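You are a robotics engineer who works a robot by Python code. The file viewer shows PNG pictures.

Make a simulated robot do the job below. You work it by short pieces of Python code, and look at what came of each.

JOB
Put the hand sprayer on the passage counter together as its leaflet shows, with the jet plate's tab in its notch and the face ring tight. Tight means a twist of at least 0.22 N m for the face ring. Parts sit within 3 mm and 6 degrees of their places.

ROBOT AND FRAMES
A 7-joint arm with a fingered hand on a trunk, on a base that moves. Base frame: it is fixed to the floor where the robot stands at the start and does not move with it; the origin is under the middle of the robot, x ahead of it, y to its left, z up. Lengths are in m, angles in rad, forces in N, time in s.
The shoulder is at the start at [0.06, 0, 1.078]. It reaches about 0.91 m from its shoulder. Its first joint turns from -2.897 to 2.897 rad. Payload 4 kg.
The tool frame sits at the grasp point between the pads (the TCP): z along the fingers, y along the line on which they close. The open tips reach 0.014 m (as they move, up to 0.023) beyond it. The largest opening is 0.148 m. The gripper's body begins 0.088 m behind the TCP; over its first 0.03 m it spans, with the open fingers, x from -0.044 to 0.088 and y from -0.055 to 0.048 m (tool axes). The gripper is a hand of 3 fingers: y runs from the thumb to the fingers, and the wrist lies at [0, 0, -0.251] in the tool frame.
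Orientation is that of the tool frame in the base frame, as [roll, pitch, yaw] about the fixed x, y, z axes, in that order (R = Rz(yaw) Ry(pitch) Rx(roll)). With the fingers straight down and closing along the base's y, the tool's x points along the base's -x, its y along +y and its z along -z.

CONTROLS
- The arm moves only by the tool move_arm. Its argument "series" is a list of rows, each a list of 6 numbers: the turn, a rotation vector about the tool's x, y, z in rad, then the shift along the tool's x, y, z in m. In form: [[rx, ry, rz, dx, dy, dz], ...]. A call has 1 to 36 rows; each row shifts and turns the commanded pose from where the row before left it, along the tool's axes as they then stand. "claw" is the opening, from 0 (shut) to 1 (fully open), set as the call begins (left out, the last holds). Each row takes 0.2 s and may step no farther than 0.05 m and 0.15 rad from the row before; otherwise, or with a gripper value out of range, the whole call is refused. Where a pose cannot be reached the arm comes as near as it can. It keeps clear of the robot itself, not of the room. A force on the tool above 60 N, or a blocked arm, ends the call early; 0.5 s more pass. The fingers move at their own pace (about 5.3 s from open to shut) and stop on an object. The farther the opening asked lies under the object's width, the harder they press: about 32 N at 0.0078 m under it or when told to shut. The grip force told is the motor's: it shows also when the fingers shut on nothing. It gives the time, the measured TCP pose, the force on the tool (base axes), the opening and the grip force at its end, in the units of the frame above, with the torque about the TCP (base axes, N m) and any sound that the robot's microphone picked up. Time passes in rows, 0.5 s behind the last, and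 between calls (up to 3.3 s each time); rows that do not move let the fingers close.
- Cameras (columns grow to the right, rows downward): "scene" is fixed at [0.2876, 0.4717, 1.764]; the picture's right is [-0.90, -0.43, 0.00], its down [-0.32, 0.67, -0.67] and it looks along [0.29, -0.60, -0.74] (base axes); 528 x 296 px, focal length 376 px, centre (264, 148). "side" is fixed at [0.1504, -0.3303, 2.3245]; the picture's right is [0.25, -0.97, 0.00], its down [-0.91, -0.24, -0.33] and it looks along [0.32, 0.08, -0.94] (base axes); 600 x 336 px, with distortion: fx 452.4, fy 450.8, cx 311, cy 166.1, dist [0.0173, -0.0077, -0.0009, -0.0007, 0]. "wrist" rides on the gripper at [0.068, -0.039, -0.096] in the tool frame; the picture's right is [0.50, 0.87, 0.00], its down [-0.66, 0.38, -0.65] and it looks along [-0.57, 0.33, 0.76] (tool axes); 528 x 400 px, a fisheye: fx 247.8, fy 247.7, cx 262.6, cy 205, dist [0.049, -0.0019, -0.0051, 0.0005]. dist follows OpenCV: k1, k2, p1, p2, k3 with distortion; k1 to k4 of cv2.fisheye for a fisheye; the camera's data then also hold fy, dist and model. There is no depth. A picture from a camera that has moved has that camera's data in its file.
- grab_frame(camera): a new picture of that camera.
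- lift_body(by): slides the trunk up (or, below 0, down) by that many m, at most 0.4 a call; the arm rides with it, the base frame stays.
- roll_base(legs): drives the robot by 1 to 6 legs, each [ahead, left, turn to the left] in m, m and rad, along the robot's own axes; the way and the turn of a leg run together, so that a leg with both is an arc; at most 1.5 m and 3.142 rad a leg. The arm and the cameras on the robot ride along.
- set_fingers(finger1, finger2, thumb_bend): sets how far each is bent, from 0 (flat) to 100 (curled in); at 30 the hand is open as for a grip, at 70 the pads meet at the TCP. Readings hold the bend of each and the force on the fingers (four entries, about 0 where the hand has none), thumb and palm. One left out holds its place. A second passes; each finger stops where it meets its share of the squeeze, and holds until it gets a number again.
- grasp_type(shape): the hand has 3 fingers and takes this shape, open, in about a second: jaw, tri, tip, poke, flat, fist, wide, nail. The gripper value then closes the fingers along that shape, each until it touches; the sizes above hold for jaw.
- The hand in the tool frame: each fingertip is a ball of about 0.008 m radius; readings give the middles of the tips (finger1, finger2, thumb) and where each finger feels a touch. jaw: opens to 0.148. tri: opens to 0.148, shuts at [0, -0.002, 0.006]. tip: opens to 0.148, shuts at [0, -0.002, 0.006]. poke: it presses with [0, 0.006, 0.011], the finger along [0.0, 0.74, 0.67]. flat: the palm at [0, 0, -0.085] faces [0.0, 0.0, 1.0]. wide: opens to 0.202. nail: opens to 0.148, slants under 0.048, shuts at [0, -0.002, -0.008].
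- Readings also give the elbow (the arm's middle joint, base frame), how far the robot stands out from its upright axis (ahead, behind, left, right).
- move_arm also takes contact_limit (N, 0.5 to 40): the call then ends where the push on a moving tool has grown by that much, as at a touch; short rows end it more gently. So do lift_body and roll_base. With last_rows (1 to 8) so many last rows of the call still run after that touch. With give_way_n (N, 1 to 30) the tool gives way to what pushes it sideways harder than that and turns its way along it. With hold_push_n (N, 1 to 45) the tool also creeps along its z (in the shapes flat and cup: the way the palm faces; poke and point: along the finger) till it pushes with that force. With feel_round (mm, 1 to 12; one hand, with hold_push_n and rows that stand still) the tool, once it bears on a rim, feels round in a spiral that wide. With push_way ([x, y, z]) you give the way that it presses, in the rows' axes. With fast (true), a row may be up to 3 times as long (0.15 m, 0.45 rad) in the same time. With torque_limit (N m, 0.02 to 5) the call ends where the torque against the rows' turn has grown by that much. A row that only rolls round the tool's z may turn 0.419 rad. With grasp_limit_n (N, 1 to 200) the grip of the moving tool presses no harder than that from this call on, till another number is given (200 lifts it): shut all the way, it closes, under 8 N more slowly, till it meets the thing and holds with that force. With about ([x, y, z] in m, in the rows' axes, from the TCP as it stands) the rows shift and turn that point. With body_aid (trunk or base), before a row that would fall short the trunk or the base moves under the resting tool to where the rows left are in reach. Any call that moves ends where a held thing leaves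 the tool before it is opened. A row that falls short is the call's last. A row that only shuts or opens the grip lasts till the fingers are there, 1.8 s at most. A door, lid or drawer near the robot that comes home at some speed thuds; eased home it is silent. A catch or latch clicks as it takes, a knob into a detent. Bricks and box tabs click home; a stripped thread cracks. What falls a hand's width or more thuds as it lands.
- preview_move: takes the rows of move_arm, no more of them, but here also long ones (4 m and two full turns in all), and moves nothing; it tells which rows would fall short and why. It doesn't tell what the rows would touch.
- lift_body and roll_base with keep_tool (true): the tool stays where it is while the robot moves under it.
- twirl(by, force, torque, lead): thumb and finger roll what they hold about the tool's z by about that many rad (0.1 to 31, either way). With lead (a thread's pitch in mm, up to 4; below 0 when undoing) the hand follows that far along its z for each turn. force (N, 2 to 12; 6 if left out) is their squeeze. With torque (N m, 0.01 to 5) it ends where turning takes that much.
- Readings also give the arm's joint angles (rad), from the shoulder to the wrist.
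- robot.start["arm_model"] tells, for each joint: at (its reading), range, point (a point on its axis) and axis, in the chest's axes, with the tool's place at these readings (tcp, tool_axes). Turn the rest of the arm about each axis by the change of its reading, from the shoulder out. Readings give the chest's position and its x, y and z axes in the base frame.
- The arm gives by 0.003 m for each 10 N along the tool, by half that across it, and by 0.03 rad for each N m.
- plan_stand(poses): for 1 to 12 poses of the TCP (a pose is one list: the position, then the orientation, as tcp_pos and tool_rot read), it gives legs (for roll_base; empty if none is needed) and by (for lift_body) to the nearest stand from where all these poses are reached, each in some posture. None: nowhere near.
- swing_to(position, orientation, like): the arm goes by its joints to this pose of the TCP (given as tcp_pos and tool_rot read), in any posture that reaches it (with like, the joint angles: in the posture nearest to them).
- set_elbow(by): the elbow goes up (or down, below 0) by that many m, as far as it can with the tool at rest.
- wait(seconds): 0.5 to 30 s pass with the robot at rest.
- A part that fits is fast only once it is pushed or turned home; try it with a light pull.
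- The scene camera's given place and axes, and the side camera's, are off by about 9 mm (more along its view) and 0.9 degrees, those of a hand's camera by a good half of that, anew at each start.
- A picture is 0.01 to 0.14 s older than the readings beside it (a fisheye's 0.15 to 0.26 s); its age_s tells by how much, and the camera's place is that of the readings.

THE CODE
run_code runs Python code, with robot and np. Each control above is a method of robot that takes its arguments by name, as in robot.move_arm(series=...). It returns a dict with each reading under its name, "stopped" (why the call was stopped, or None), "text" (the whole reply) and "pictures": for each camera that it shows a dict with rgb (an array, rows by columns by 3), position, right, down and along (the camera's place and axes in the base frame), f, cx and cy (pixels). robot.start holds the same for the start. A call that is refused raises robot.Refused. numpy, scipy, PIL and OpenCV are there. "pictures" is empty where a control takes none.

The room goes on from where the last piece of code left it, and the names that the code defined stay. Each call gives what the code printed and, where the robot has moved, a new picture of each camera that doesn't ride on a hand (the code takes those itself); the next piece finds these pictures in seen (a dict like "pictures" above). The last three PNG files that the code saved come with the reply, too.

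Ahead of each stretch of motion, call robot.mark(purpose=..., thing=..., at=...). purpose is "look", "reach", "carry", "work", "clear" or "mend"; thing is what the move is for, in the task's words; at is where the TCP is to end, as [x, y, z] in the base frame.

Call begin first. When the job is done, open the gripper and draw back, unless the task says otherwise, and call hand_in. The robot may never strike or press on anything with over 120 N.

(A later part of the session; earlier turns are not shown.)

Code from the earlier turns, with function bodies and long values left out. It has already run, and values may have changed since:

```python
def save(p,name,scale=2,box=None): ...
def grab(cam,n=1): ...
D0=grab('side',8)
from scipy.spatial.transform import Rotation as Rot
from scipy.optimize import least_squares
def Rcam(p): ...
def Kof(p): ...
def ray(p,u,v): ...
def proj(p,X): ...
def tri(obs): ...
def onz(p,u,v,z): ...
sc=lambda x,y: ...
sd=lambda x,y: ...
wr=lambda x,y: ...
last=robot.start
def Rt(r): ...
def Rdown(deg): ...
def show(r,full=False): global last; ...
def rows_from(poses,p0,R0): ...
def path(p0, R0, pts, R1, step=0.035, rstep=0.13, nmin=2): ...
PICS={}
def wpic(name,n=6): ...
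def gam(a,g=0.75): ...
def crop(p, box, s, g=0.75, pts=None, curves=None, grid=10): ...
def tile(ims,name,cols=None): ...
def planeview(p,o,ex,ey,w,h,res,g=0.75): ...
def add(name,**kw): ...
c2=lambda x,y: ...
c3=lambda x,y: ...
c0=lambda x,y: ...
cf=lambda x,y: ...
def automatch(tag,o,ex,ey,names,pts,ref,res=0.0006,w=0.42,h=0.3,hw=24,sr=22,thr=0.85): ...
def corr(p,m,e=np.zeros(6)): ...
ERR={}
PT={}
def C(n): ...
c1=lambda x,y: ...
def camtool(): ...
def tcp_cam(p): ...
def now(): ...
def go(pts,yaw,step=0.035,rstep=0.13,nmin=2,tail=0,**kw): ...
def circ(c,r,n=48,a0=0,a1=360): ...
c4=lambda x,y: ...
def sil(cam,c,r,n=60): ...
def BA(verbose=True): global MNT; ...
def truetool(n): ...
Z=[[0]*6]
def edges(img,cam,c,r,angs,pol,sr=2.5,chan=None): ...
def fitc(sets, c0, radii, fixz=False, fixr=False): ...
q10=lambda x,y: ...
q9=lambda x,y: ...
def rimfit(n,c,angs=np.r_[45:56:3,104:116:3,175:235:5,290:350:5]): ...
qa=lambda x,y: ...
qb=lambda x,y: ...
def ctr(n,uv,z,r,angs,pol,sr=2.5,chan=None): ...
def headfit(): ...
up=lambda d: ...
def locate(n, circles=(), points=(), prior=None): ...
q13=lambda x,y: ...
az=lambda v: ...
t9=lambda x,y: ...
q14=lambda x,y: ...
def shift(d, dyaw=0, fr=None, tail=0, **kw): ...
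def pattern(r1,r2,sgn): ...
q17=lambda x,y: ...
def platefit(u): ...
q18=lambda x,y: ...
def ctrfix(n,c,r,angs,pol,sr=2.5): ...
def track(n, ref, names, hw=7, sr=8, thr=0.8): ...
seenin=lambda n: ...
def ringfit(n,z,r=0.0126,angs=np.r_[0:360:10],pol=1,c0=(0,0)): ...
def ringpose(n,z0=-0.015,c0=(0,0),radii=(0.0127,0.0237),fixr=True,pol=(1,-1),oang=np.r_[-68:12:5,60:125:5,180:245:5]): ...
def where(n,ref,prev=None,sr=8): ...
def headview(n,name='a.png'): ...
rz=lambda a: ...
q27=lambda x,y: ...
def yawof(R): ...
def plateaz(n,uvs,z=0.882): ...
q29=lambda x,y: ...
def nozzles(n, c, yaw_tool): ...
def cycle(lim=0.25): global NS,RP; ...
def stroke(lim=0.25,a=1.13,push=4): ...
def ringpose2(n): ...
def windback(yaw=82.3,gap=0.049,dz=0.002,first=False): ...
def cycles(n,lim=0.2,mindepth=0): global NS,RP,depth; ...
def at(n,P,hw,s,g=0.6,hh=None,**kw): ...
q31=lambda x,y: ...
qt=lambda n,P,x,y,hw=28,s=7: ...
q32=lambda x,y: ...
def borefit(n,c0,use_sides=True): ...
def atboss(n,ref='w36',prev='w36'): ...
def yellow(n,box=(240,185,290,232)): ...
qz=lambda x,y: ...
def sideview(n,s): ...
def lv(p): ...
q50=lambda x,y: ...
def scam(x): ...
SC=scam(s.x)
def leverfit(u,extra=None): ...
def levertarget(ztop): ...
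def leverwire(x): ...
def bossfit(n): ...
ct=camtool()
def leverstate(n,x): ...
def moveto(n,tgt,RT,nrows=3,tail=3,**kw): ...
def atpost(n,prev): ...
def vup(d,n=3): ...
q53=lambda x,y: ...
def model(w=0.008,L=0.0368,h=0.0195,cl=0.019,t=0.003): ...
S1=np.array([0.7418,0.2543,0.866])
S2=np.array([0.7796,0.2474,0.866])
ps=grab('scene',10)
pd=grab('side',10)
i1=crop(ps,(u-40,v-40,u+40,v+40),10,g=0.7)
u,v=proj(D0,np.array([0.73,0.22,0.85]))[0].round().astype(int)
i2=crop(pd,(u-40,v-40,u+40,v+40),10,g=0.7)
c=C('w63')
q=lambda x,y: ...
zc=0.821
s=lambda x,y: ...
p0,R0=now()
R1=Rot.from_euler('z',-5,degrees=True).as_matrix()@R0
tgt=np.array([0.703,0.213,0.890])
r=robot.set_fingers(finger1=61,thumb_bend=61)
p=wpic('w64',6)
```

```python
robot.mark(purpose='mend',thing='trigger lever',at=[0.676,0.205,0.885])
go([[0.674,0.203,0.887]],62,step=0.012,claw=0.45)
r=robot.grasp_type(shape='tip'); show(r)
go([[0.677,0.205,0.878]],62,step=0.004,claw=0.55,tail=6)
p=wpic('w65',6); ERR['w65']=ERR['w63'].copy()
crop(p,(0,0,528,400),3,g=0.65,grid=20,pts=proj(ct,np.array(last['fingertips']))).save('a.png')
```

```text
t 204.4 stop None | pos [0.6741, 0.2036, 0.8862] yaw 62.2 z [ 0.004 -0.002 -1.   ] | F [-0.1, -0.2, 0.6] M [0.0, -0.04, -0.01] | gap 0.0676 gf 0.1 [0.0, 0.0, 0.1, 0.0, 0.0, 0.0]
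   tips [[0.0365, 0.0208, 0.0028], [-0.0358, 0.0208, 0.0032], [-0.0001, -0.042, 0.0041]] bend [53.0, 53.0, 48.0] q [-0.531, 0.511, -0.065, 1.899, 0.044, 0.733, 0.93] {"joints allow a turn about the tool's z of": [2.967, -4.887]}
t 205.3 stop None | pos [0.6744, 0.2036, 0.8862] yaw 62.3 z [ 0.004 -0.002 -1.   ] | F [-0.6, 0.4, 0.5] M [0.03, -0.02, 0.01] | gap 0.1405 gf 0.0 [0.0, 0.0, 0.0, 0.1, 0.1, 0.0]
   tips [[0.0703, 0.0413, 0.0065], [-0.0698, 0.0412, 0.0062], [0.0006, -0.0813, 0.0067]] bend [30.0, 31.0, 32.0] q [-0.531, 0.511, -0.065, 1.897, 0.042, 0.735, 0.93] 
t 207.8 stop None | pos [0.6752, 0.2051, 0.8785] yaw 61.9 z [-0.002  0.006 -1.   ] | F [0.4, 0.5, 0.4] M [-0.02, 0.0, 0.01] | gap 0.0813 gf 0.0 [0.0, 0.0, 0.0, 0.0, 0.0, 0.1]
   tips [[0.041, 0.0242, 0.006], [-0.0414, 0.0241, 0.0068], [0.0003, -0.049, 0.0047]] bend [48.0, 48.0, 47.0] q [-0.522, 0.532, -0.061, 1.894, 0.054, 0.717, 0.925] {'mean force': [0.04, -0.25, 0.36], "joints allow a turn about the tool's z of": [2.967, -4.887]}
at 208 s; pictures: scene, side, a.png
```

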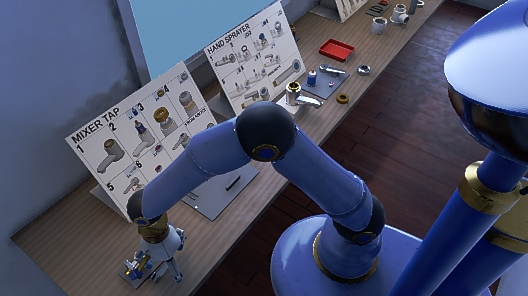

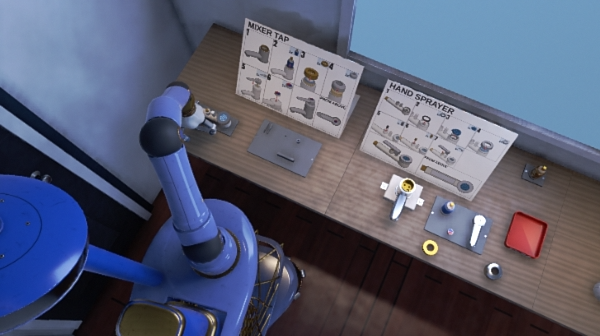

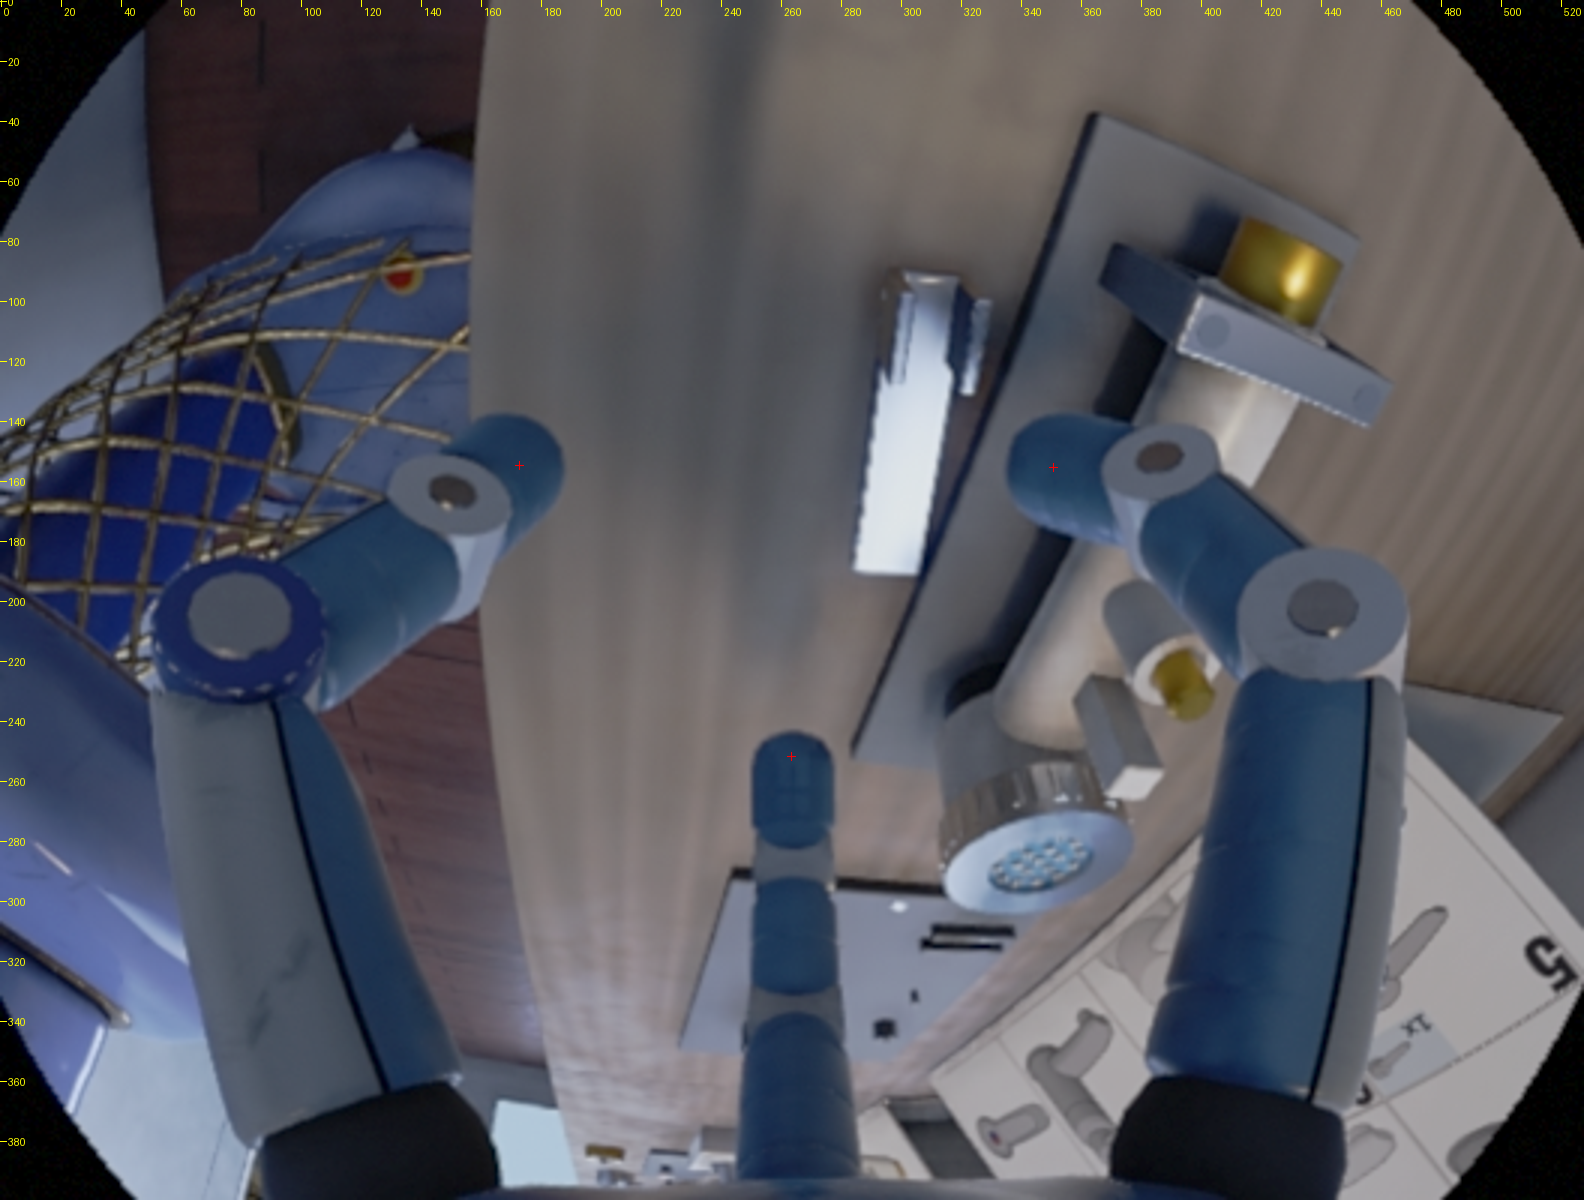

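```python
PT['bpc']=np.array([0.731,0.2834,0.827])
locate('w65',points=[(S1,np.array(c4(1211,330))),(S2,np.array(c4(1366,395))),(PT['bpc'],np.array(c4(1100,114)))])
for nm,(x,y),xx in (('DIP',(452,491),0.0085),('PIP',(240,615),0.010)):
    o,d=ray(ct,*c4(x,y)); print(nm,o+d*(xx-o[0])/d[0])
p,R=truetool('w65'); print(p)
e1=np.array([np.cos(np.pi/6),0.5,0]); e2=e1*[-1,1,1]; et=np.array([0,-1.,0]); ez=np.array([0,0,1.])
print('tip1',p+R@(e1*0.048+ez*0.006))
c=C('w65')
for nm,(x,y),z in (('free L',(852,573),zc+.005),('free R',(920,576),zc+.005),('R cheek inner-out',(976,397),zc+.019),('R cheek outer-out',(993,300),zc+.019)):
    print(nm,onz(c,*c4(x,y),z))
# triangulate free corners to check counter height
```

```text
w65 err [ 0.0003 -0.0003  0.0008 -0.0011 -0.0007  0.001 ] rms 1.16 []
DIP [ 0.0085 -0.0538 -0.0185]
PIP [ 0.01   -0.0649 -0.0502]
[0.6764 0.2051 0.8785]
tip1 [0.7171 0.2306 0.8725]
free L [0.6929 0.1731 0.826 ]
free R [0.7101 0.1727 0.826 ]
R cheek inner-out [0.7118 0.2273 0.84  ]
R cheek outer-out [0.712  0.2471 0.84  ]
at 208 s; pictures: none, as the robot has not moved
```

```python
p,R=truetool('w65'); RT=Rdown(62)
off=RT@(e1*0.048+ez*0.006)
a=np.array([0.724,0.234,0.838])-off; b=np.array([0.7035,0.236,0.8365])-off
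robot.mark(purpose='mend',thing='trigger lever',at=[float(x) for x in b])
ps_=path(p,R,[[a[0],a[1],p[2]-0.012],[a[0],a[1],a[2]+0.012],a],RT,step=0.010)+path(a,RT,[[0.5*(a[0]+b[0]),a[1],a[2]],b],RT,step=0.005)
r=robot.move_arm(series=rows_from(ps_,p,R)+Z); show(r)
p=wpic('w66',6); ERR['w66']=ERR['w65'].copy()
crop(p,(0,0,528,400),3,g=0.65,grid=20,pts=proj(C('w66'),np.array([S1,S2,PT['bpc']]))).save('a.png')
```

```text
t 210.7 stop None | pos [0.6631, 0.2113, 0.8417] yaw 61.7 z [ 0.003 -0.004 -1.   ] | F [0.0, -0.1, 1.3] M [0.01, 0.0, 0.01] | gap 0.0816 gf 0.2 [0.0, 0.1, 0.1, 0.0, 0.0, 0.0]
   tips [[0.041, 0.0242, 0.006], [-0.042, 0.0254, 0.0058], [0.0003, -0.049, 0.0047]] bend [48.0, 48.0, 47.0] q [-0.553, 0.59, -0.063, 1.939, 0.054, 0.614, 0.955] {"joints allow a turn about the tool's z of": [2.967, -4.887]}
at 211 s; pictures: scene, side, a.png
```

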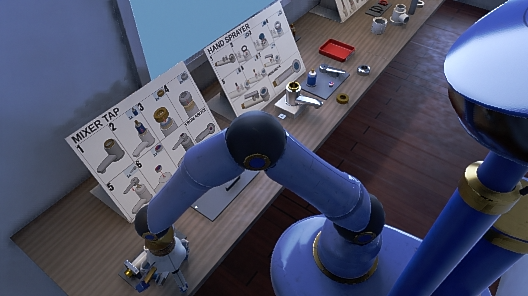

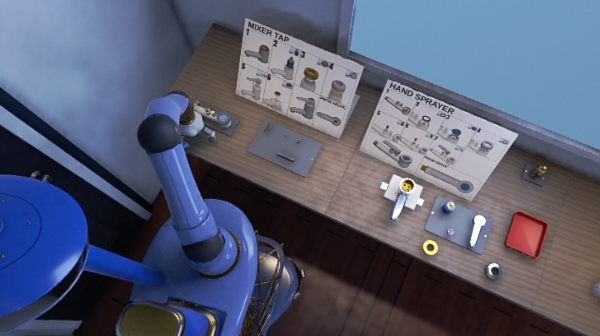

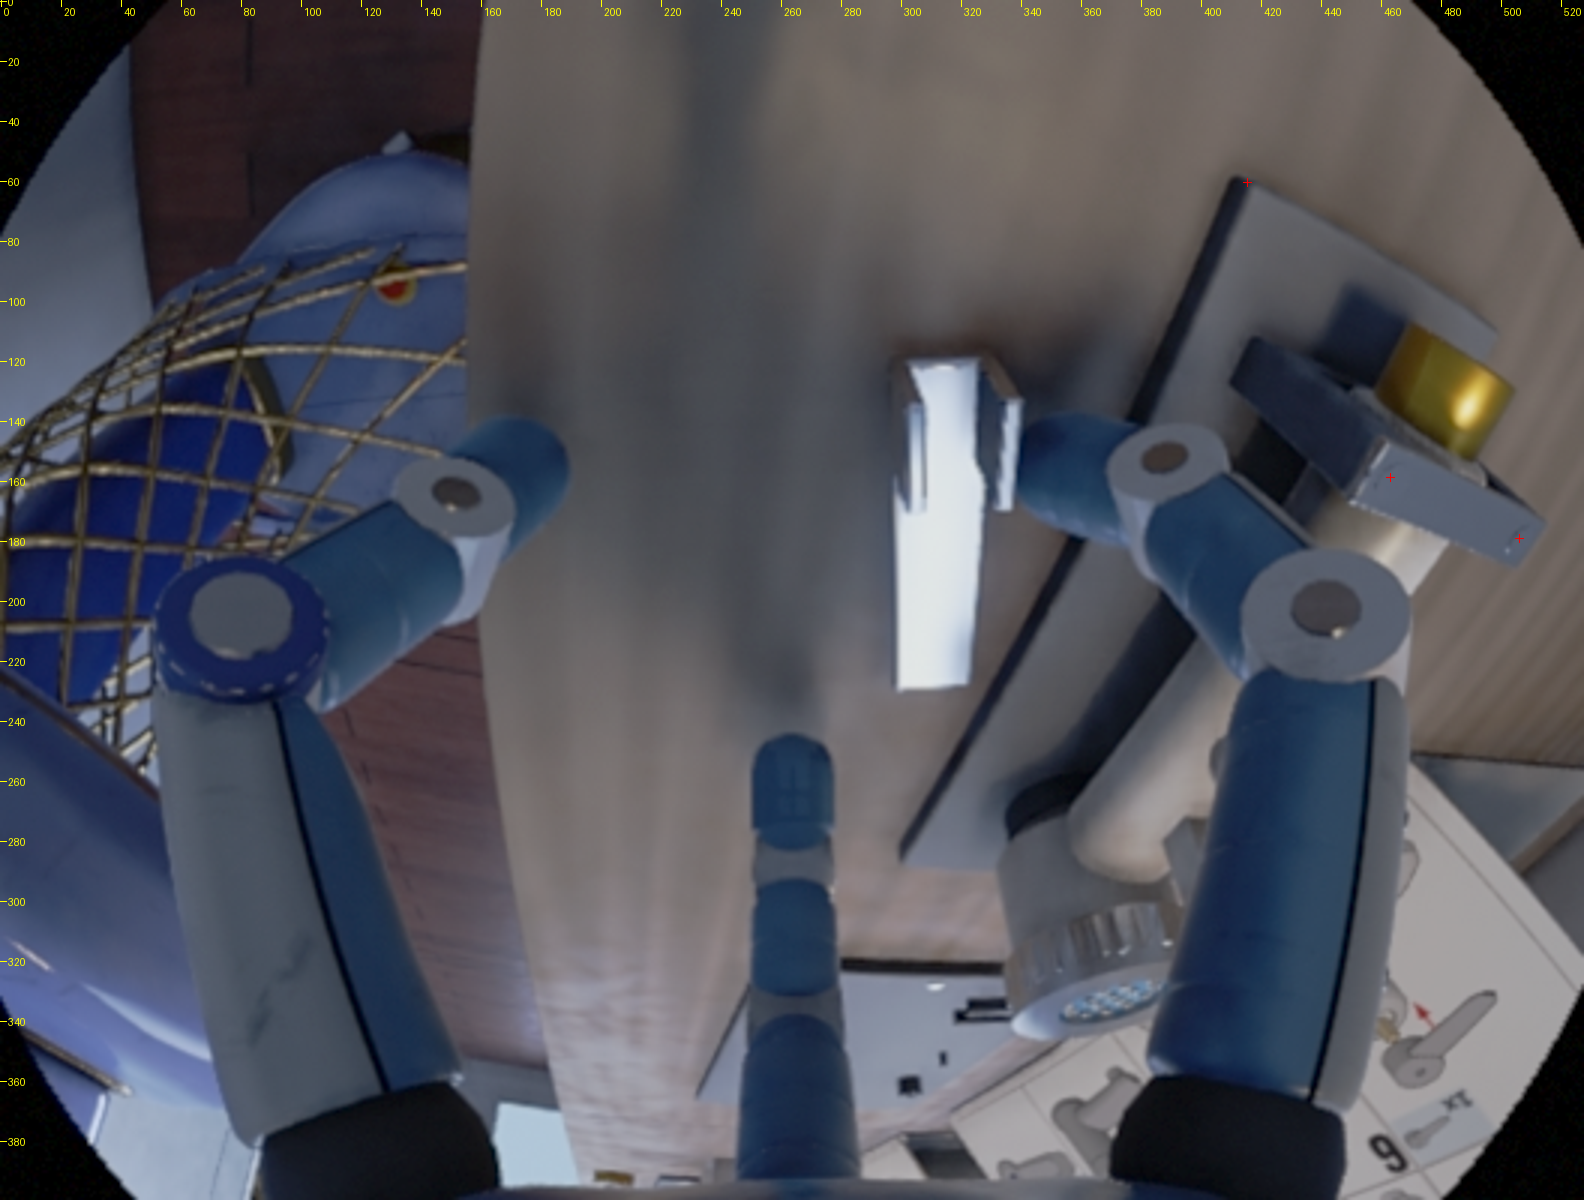

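```python
c=C('w66')
for nm,(x,y),z in (('free L',(896,691),zc+.005),('free R',(971,686),zc+.005),('R cheek inner-out',(1014,511),zc+.019),('R cheek outer-out',(1024,398),zc+.019),('L cheek inner-out',(907,513),zc+.019),('L cheek outer-out',(908,403),zc+.019)):
    print(nm,onz(c,*c4(x,y),z))
print(tri([(C('w63'),*q(143,1030)),(C('w65'),*c4(852,573))]))
print(tri([(C('w63'),*c4(1008,80)),(C('w65'),*c4(1090,113)),(C('w66'),*c4(1232,177))]))
print(tri([(C('w63'),*c4(1016,81)),(C('w65'),*c4(1100,114)),(C('w66'),*c4(1248,182))]))
p,R=truetool('w66'); print(p,p+R@(e1*0.048+ez*0.006))
```

```text
free L [0.6881 0.1725 0.826 ]
free R [0.7047 0.1742 0.826 ]
R cheek inner-out [0.6985 0.2285 0.84  ]
R cheek outer-out [0.696  0.2479 0.84  ]
L cheek inner-out [0.6812 0.2272 0.84  ]
L cheek outer-out [0.6791 0.2459 0.84  ]
(array([0.6926, 0.1738, 0.8268]), [0.0002, 0.0002])
(array([0.7318, 0.2833, 0.8209]), [0.0001, 0.0001, 0.0001])
(array([0.7315, 0.2835, 0.8263]), [0.0002, 0.0003, 0.0001])
[0.6638 0.2105 0.8432] [0.7046 0.2358 0.8371]
at 211 s; pictures: none, as the robot has not moved
```

```python
ec=np.array([np.cos(np.pi/6),-0.5,0]); ea=np.array([0.5,np.cos(np.pi/6),0])   # toward the camera; thumb -> finger1
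PP=ec*0.0091+ez*0.006
def Rp(azdeg,tilt):
    # lever along azdeg, hand leaning by tilt toward the camera side (finger2 rises)
    R=Rdown(azdeg-30)
    for sgn in (1,-1):
        Q=R@Rot.from_rotvec(ea*np.radians(tilt)*sgn).as_matrix()
        if (Q@(-ec))[2]*tilt>=0: return Q
RT=Rp(96.8,13); print(RT@ea,RT@ec)
tgt=np.array([0.6887,0.2374,0.8335])-RT@PP; print(tgt)
robot.mark(purpose='mend',thing='trigger lever',at=[float(x) for x in tgt])
p,R=truetool('w66'); rv=Rot.from_matrix(R.T@RT).as_rotvec()
us=[0.2,0.4,0.57,0.72,0.85,0.95,1,1]; zs=[-0.3,-0.5,-0.5,-0.3,0,0.4,0.8,1]
ps_=[(p+(tgt-p)*[u,u,w],R@Rot.from_rotvec(rv*u).as_matrix()) for u,w in zip(us,zs)]
r=robot.move_arm(series=rows_from(ps_,p,R)+Z*2,claw=0.245,grasp_limit_n=2.5); show(r)
p=wpic('w67',6); ERR['w67']=ERR['w65'].copy()
crop(p,(0,0,528,400),3,g=0.65,grid=20,pts=proj(C('w67'),np.array([S1,S2,PT['bpc']]))).save('a.png')
crop(p,(190,130,340,290),7,g=0.65,pts=proj(ct,np.array(last['fingertips']+[PP]))).save('b.png')
```

```text
[0.993  0.1184 0.    ] [-0.1154  0.9675 -0.225 ]
[0.6896 0.2299 0.8414]
t 212.8 stop None | pos [0.6903, 0.2286, 0.8411] yaw 66.1 z [ 0.027 -0.221 -0.975] | F [-1.2, -0.2, 0.3] M [-0.02, 0.02, -0.02] | gap 0.0344 gf 0.1 [0.0, 0.0, 0.0, 0.1, 0.0, 0.0]
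   tips [[0.0226, 0.013, 0.0051], [-0.0234, 0.0134, 0.0063], [-0.0008, -0.0266, 0.0059]] bend [60.0, 60.0, 61.0] q [-0.744, 0.73, -0.175, 1.705, -0.11, 0.826, 1.098] {'mean force': [-0.29, -0.21, 0.06], "joints allow a turn about the tool's z of": [2.793, -4.712]}
at 213 s; pictures: scene, side, a.png, b.png
```

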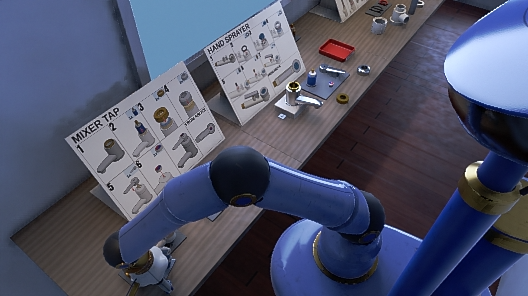

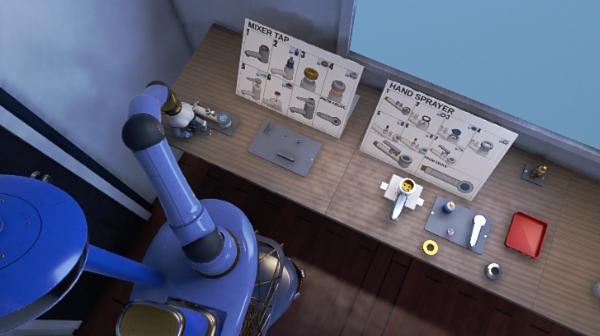

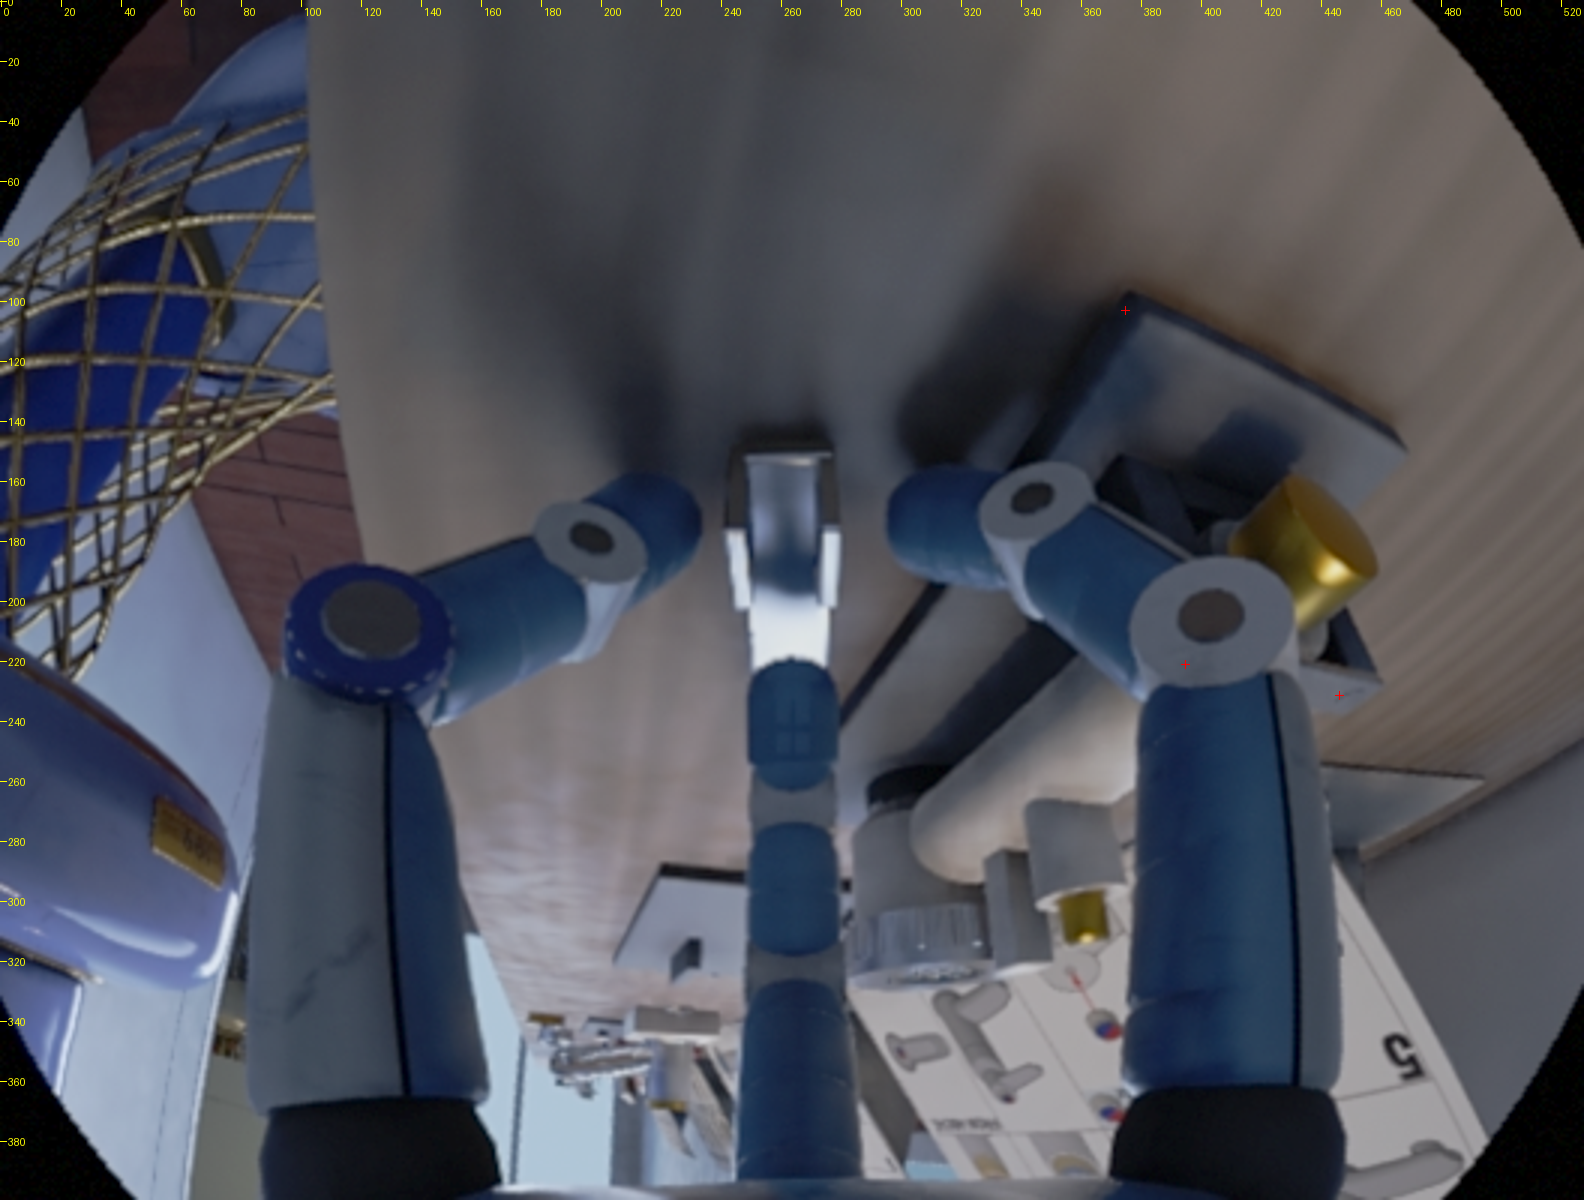

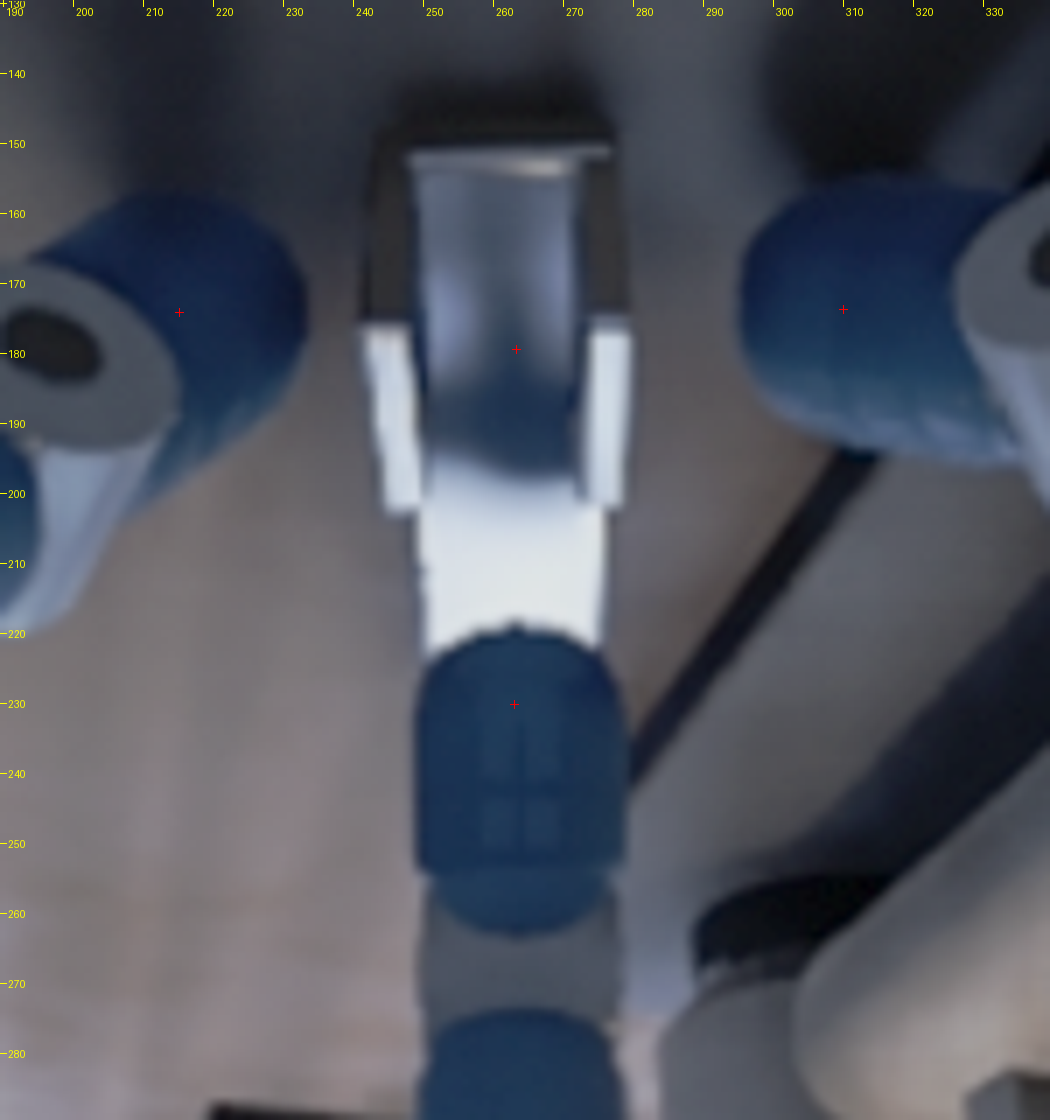

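```python
PT['bpc']=np.array([0.7315,0.2835,0.8263]); PT['bpb']=np.array([0.7318,0.2833,0.8209])
locate('w67',points=[(PT['bpb'],np.array(c4(1131,291))),(PT['bpc'],np.array(c4(1144,312))),(np.array([0.7854,0.2505,0.865]),np.array(c4(1382,683)))])
c=C('w67'); q7=lambda x,y:(190+x/7-.5,130+y/7-.5)
U=np.array([q7(362,326),q7(632,326),q7(386,514),q7(623,508),q7(372,128),q7(617,122)])
for u,z in zip(U,[zc+.0192]*4+[zc+0.0003]*2): print(onz(c,*u,z))
p,R=truetool('w67'); print('pinch',p+R@PP,'axis',R@ea)
```

```text
w67 err [-0.0018 -0.0009  0.0002 -0.0009 -0.0001  0.0005] rms 0.86 []
[0.6765 0.2453 0.8402]
[0.6935 0.2472 0.8402]
[0.6793 0.2258 0.8402]
[0.6961 0.2284 0.8402]
[0.6762 0.2456 0.8213]
[0.6933 0.2481 0.8213]
pinch [0.6875 0.2366 0.8332] axis [ 0.993   0.1184 -0.0013]
at 213 s; pictures: none, as the robot has not moved
```

```python
robot.mark(purpose='mend',thing='trigger lever',at=[0.689,0.229,0.839])
shift([-0.0009,0,-0.0022])
r=robot.set_fingers(finger1=65.3,thumb_bend=65.3); show(r)
p=wpic('w68',6); ERR['w68']=ERR['w67'].copy()
crop(p,(190,130,340,290),7,g=0.65,pts=proj(ct,np.array(last['fingertips']+[PP]))).save('b.png')
```

```text
t 213.6 stop None | pos [0.6873, 0.2297, 0.8393] yaw 66.1 z [ 0.027 -0.221 -0.975] | F [0.6, -0.8, -0.6] M [-0.01, -0.02, 0.03] | gap 0.0344 gf 0.2 [0.0, 0.0, 0.0, 0.0, 0.0, 0.1]
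   tips [[0.0226, 0.013, 0.0051], [-0.0234, 0.0134, 0.0063], [-0.0008, -0.0266, 0.0059]] bend [60.0, 60.0, 61.0] q [-0.744, 0.731, -0.175, 1.709, -0.11, 0.82, 1.098] {"joints allow a turn about the tool's z of": [2.793, -4.712]}
t 214.9 stop None | pos [0.6873, 0.2298, 0.8392] yaw 66.1 z [ 0.027 -0.221 -0.975] | F [0.1, -0.2, -0.2] M [0.0, 0.02, 0.01] | gap 0.0252 gf 0.0 [0.0, 0.0, 0.0, 0.0, 0.0, 0.1]
   tips [[0.0205, 0.0114, 0.0065], [-0.0234, 0.0134, 0.0063], [-0.0006, -0.0225, 0.0065]] bend [61.0, 60.0, 62.0] q [-0.744, 0.731, -0.175, 1.709, -0.11, 0.82, 1.098] {'mean force': [-0.07, 0.09, 0.21]}
at 215 s; pictures: scene, side, b.png
```

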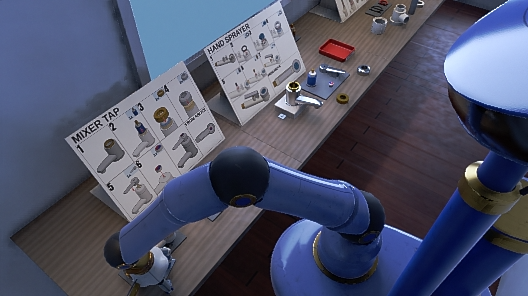

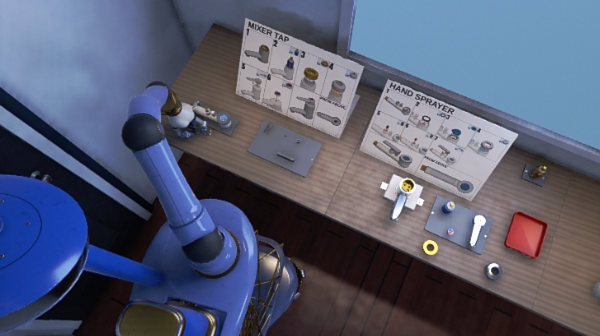

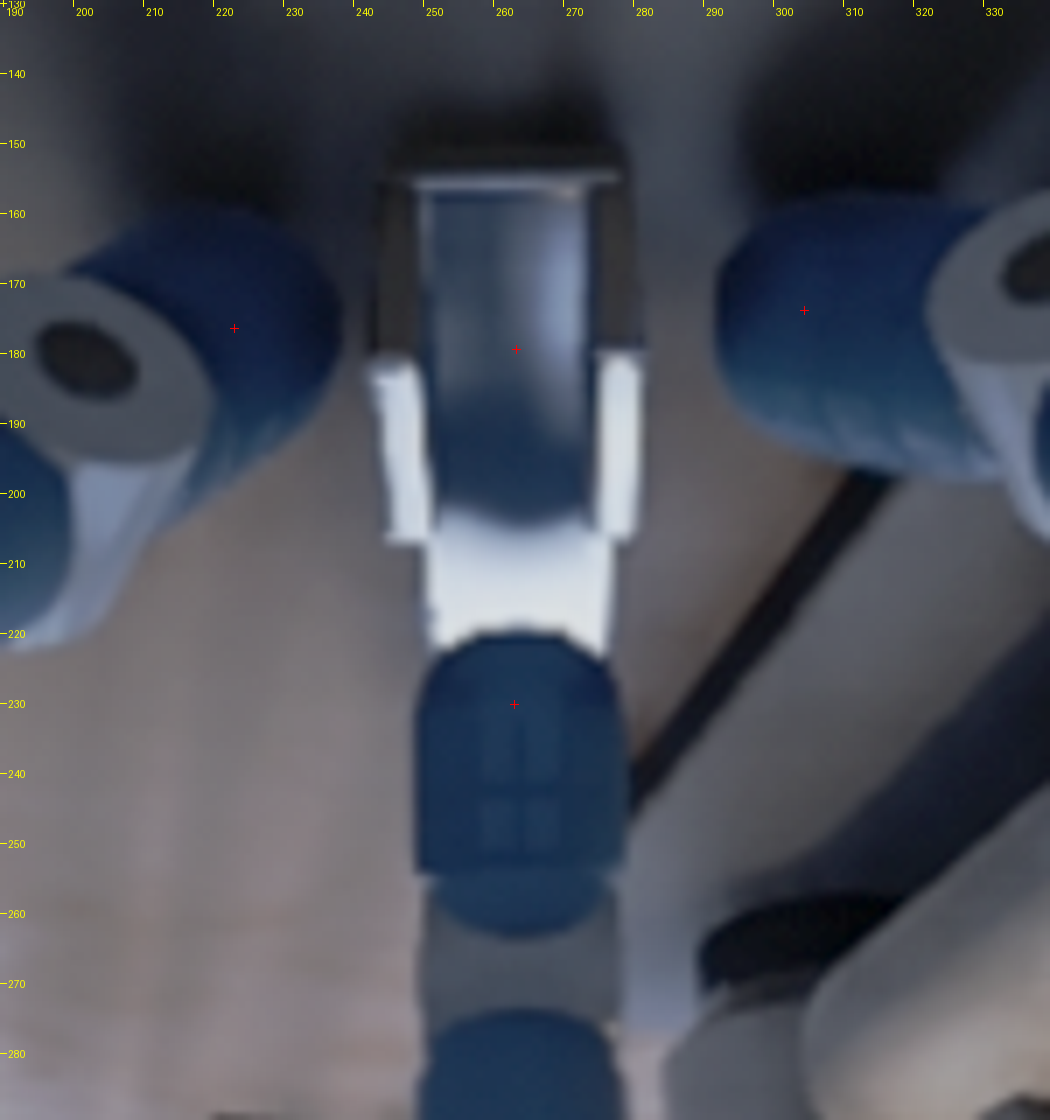

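```python
r=robot.set_fingers(finger1=66.5,thumb_bend=66); show(r)
r=robot.wait(seconds=1.0); show(r)
p=wpic('w69',6); ERR['w69']=ERR['w67'].copy()
crop(p,(190,130,340,290),7,g=0.65,pts=proj(ct,np.array(last['fingertips']+[PP]))).save('b.png')
```

```text
t 216.2 stop None | pos [0.6873, 0.2298, 0.8392] yaw 66.1 z [ 0.027 -0.221 -0.975] | F [-0.7, 0.0, -0.3] M [0.01, 0.0, -0.02] | gap 0.019 gf 0.2 [0.0, 0.1, 0.0, 0.0, 0.0, 0.0]
   tips [[0.0182, 0.0098, 0.0057], [-0.0234, 0.0134, 0.0063], [0.0007, -0.0187, 0.0059]] bend [63.0, 60.0, 64.0] q [-0.744, 0.731, -0.175, 1.709, -0.11, 0.82, 1.098] {'mean force': [-0.35, -0.17, 0.25]}
t 217.2 stop None | pos [0.6873, 0.2298, 0.8394] yaw 66.1 z [ 0.027 -0.221 -0.975] | F [-0.9, 0.3, 0.3] M [0.03, -0.06, 0.0] | gap 0.0162 gf 1.0 [1.0, 0.0, 0.1, 0.0, 1.2, 0.0]
   tips [[0.0177, 0.0101, 0.0065], [-0.0234, 0.0134, 0.0063], [-0.0001, -0.016, 0.0077]] bend [63.0, 60.0, 66.0] q [-0.744, 0.731, -0.175, 1.709, -0.11, 0.82, 1.098] {'mean force': [-0.38, -0.24, 0.16], 'touch': [[0.0149, 0.0032, 0.0053], None, [0.0042, -0.0101, 0.0074]]}
at 217 s; pictures: scene, side, b.png
```

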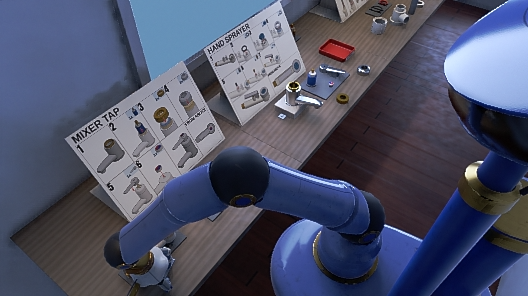

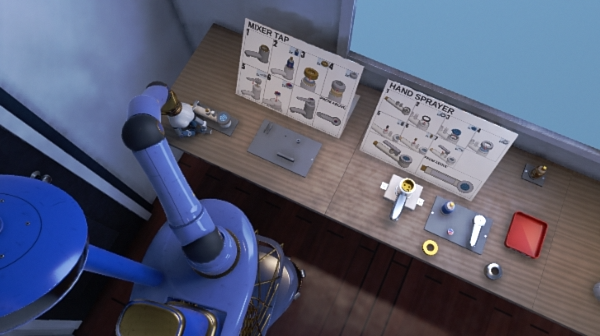

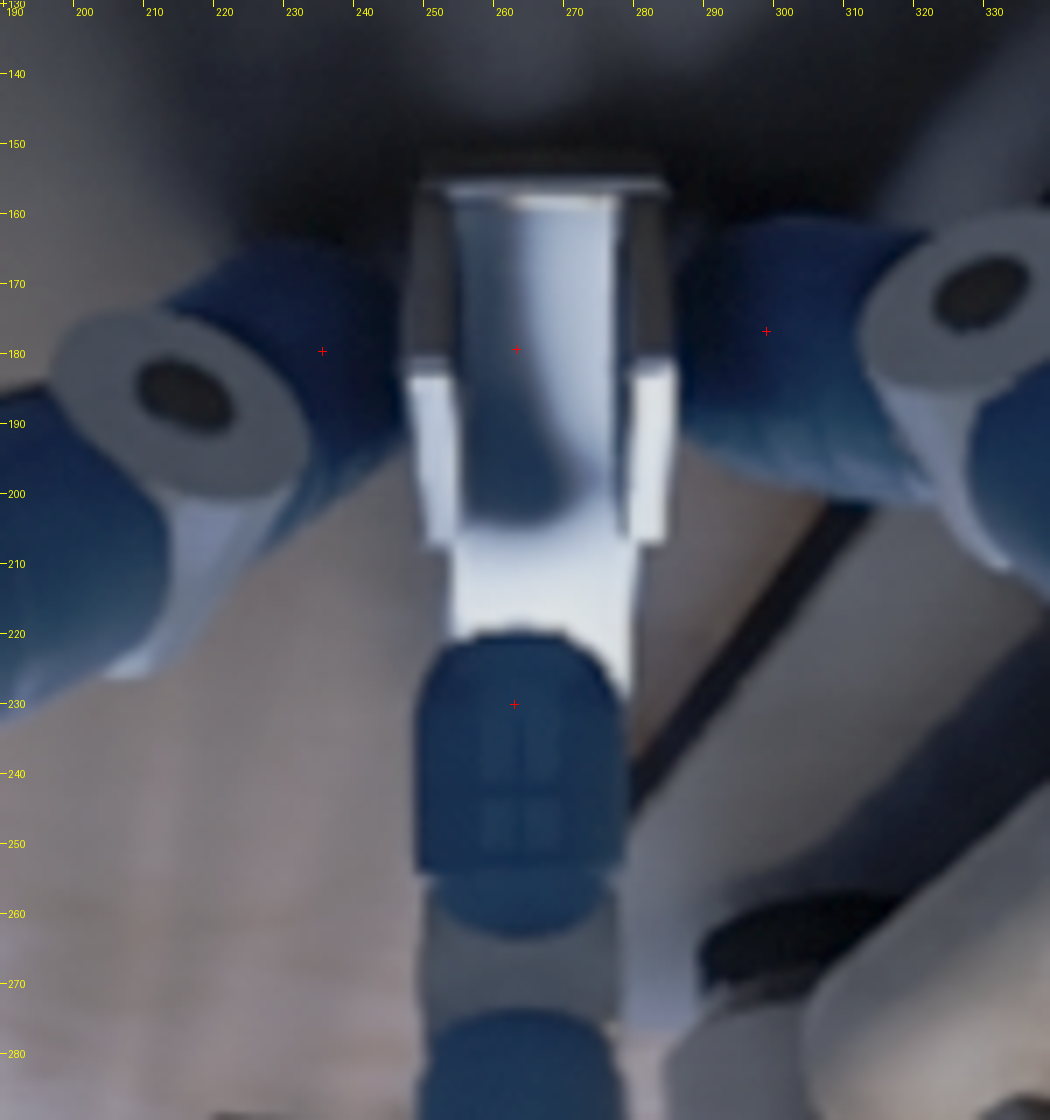

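```python
p,R=now()
u=np.array([np.cos(np.radians(96.5)),np.sin(np.radians(96.5)),0])
arc=lambda a:0.0655*(u*np.cos(np.radians(a))+ez*np.sin(np.radians(a)))
ps_=[(p+arc(a)-arc(9)+np.array([-0.002,0,0])*(a-9)/26,R) for a in (11,15,20,25,30,33,35)]
robot.mark(purpose='mend',thing='trigger lever',at=[float(x) for x in ps_[-1][0]])
r=robot.move_arm(series=rows_from(ps_,p,R)); show(r)
p=wpic('w70',6); ERR['w70']=ERR['w67'].copy()
crop(p,(160,80,370,290),5,g=0.65,pts=proj(ct,np.array(last['fingertips']+[PP]))).save('b.png')
```

```text
t 218.9 stop None | pos [0.6864, 0.2183, 0.8659] yaw 66.1 z [ 0.027 -0.221 -0.975] | F [0.5, 0.1, -0.3] M [0.01, 0.04, -0.02] | gap 0.0159 gf 0.9 [1.4, 0.1, 0.0, 0.0, 1.4, 0.0]
   tips [[0.0181, 0.0113, 0.0071], [-0.0234, 0.0134, 0.0063], [0.0, -0.0145, 0.0067]] bend [63.0, 60.0, 67.0] q [-0.735, 0.663, -0.182, 1.735, -0.117, 0.859, 1.079] {'touch': [[0.0144, 0.0052, 0.0056], None, [0.0039, -0.0091, 0.0072]], "joints allow a turn about the tool's z of": [2.793, -4.712]}
at 219 s; pictures: scene, side, b.png
```

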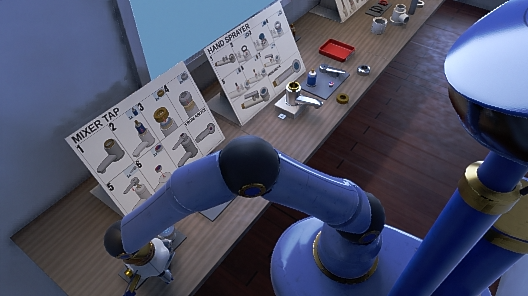

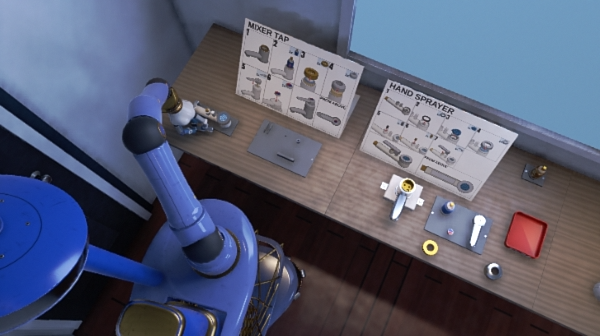

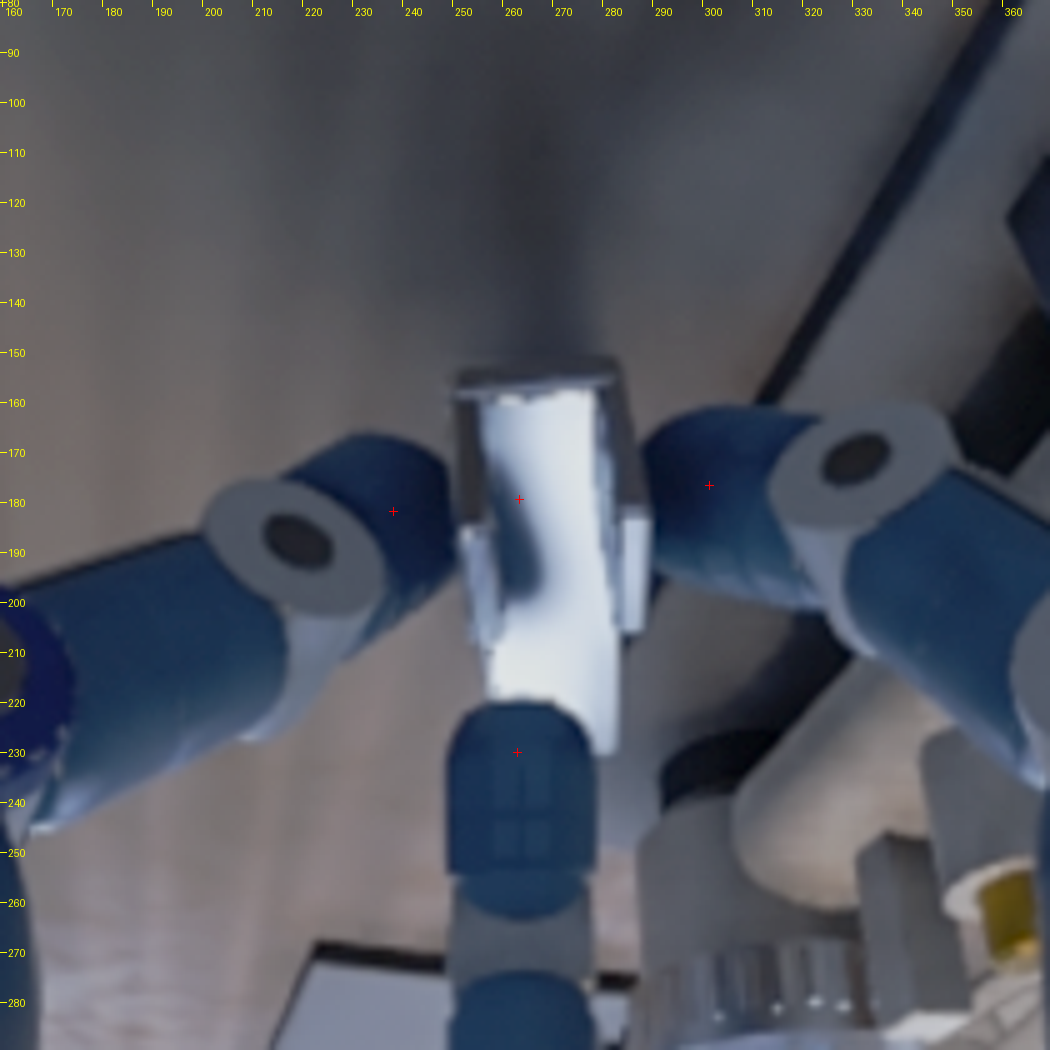

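```python
q5=lambda x,y:(160+x/5-.5,80+y/5-.5)
# lever frame: origin at top face, pivot end, mid width; x to the free end, z down to the cheeks' feet, y = z cross x
W=0.0086; H=0.0192; CL=0.019; LL=0.0745; TH=0.0053
def fitlever(P,U,x0,tips=None,cam=None,sig=0.5):
    P=np.array(P,float);U=np.array(U,float); cam=cam or ct
    def f(x):
        R=Rot.from_rotvec(x[3:]); o=[(proj(cam,R.apply(P)+x[:3])-U).ravel()/sig]
        if tips is not None:
            t=R.inv().apply(np.array(tips)-x[:3]); o.append((np.abs(t[:,1])-W-0.0072)/0.001); o.append((t[0]-t[1])[[0,2]]/0.002)
        return np.concatenate(o)
    s=least_squares(f,x0,x_scale=[.001]*3+[.02]*3); x=s.x; R=Rot.from_rotvec(x[3:]); M=R.as_matrix()
    sd=np.sqrt(np.diag(np.linalg.inv(s.jac.T@s.jac)))
    print('origin',x[:3],'sd',sd[:3],np.degrees(sd[3:]).round(1),'rms %.2f'%np.sqrt((s.fun**2).mean()))
    print(' x axis (ec,ea,z)',np.array([ec,ea,ez])@M[:,0],'angle %.1f'%np.degrees(np.arctan2(M[2,0],ec@M[:,0])),' y axis',np.array([ec,ea,ez])@M[:,1])
    if tips is not None: print(' tips in lever frame',R.inv().apply(np.array(tips)-x[:3]).round(4).tolist())
    return x
def pose0(ang):
    a=np.radians(ang); X=ec*np.cos(a)+ez*np.sin(a); Zl=np.cross(X,ea); M=np.c_[X,ea,Zl]
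    return np.r_[PP-M@[0.0095,0,0.0097],Rot.from_matrix(M).as_rotvec()]
P=[[0,-W,H],[0,W,H],[CL,-W,H],[CL,W,H],[0,-W+.0003,0],[0,W-.0003,0],[LL,W-.0003,TH]]
U=[q5(458,527),q5(652,508),q5(474,646),q5(645,633),q5(452,366),q5(618,355),q5(617,754)]
tp=[last['fingertips'][0],last['fingertips'][2]]
X70=fitlever(P,U,pose0(165),tp)
p,R=truetool('w70'); M=R@Rot.from_rotvec(X70[3:]).as_matrix(); print(M, p+R@X70[:3]+M@[LL,0,TH])
# block end from w53
c=C('w53'); q4=lambda x,y:(180+(x-720)/4-.5,60+(y-880)/4-.5)
print(onz(c,*q4(1166,1030),0.8455),onz(c,*q4(1211,1063),0.8455),onz(c,*q4(1155,1005),0.827))
print(tri([(c,*q4(1155,1005)),(SC,226.7,190.7)]))
```

```text
origin [ 0.0195 -0.0093  0.0114] sd [0.0004 0.0003 0.0007] [0.4 0.3 0.7] rms 0.86
 x axis (ec,ea,z) [-0.9557  0.0545  0.2891] angle 163.2  y axis [0.0711 0.9963 0.0474]
 tips in lever frame [[0.0107, 0.0161, 0.0085], [0.0115, -0.0154, 0.0076]]
[[ 0.1712  0.9825  0.074 ]
 [-0.9829  0.1755 -0.0564]
 [-0.0684 -0.063   0.9957]] [0.6988 0.1626 0.8503]
[ 0.6723 -0.0802  0.8455] [ 0.6797 -0.0822  0.8455] [ 0.6731 -0.0813  0.827 ]
(array([ 0.673 , -0.0804,  0.8302]), [0.0006, 0.0006])
at 219 s; pictures: none, as the robot has not moved
```

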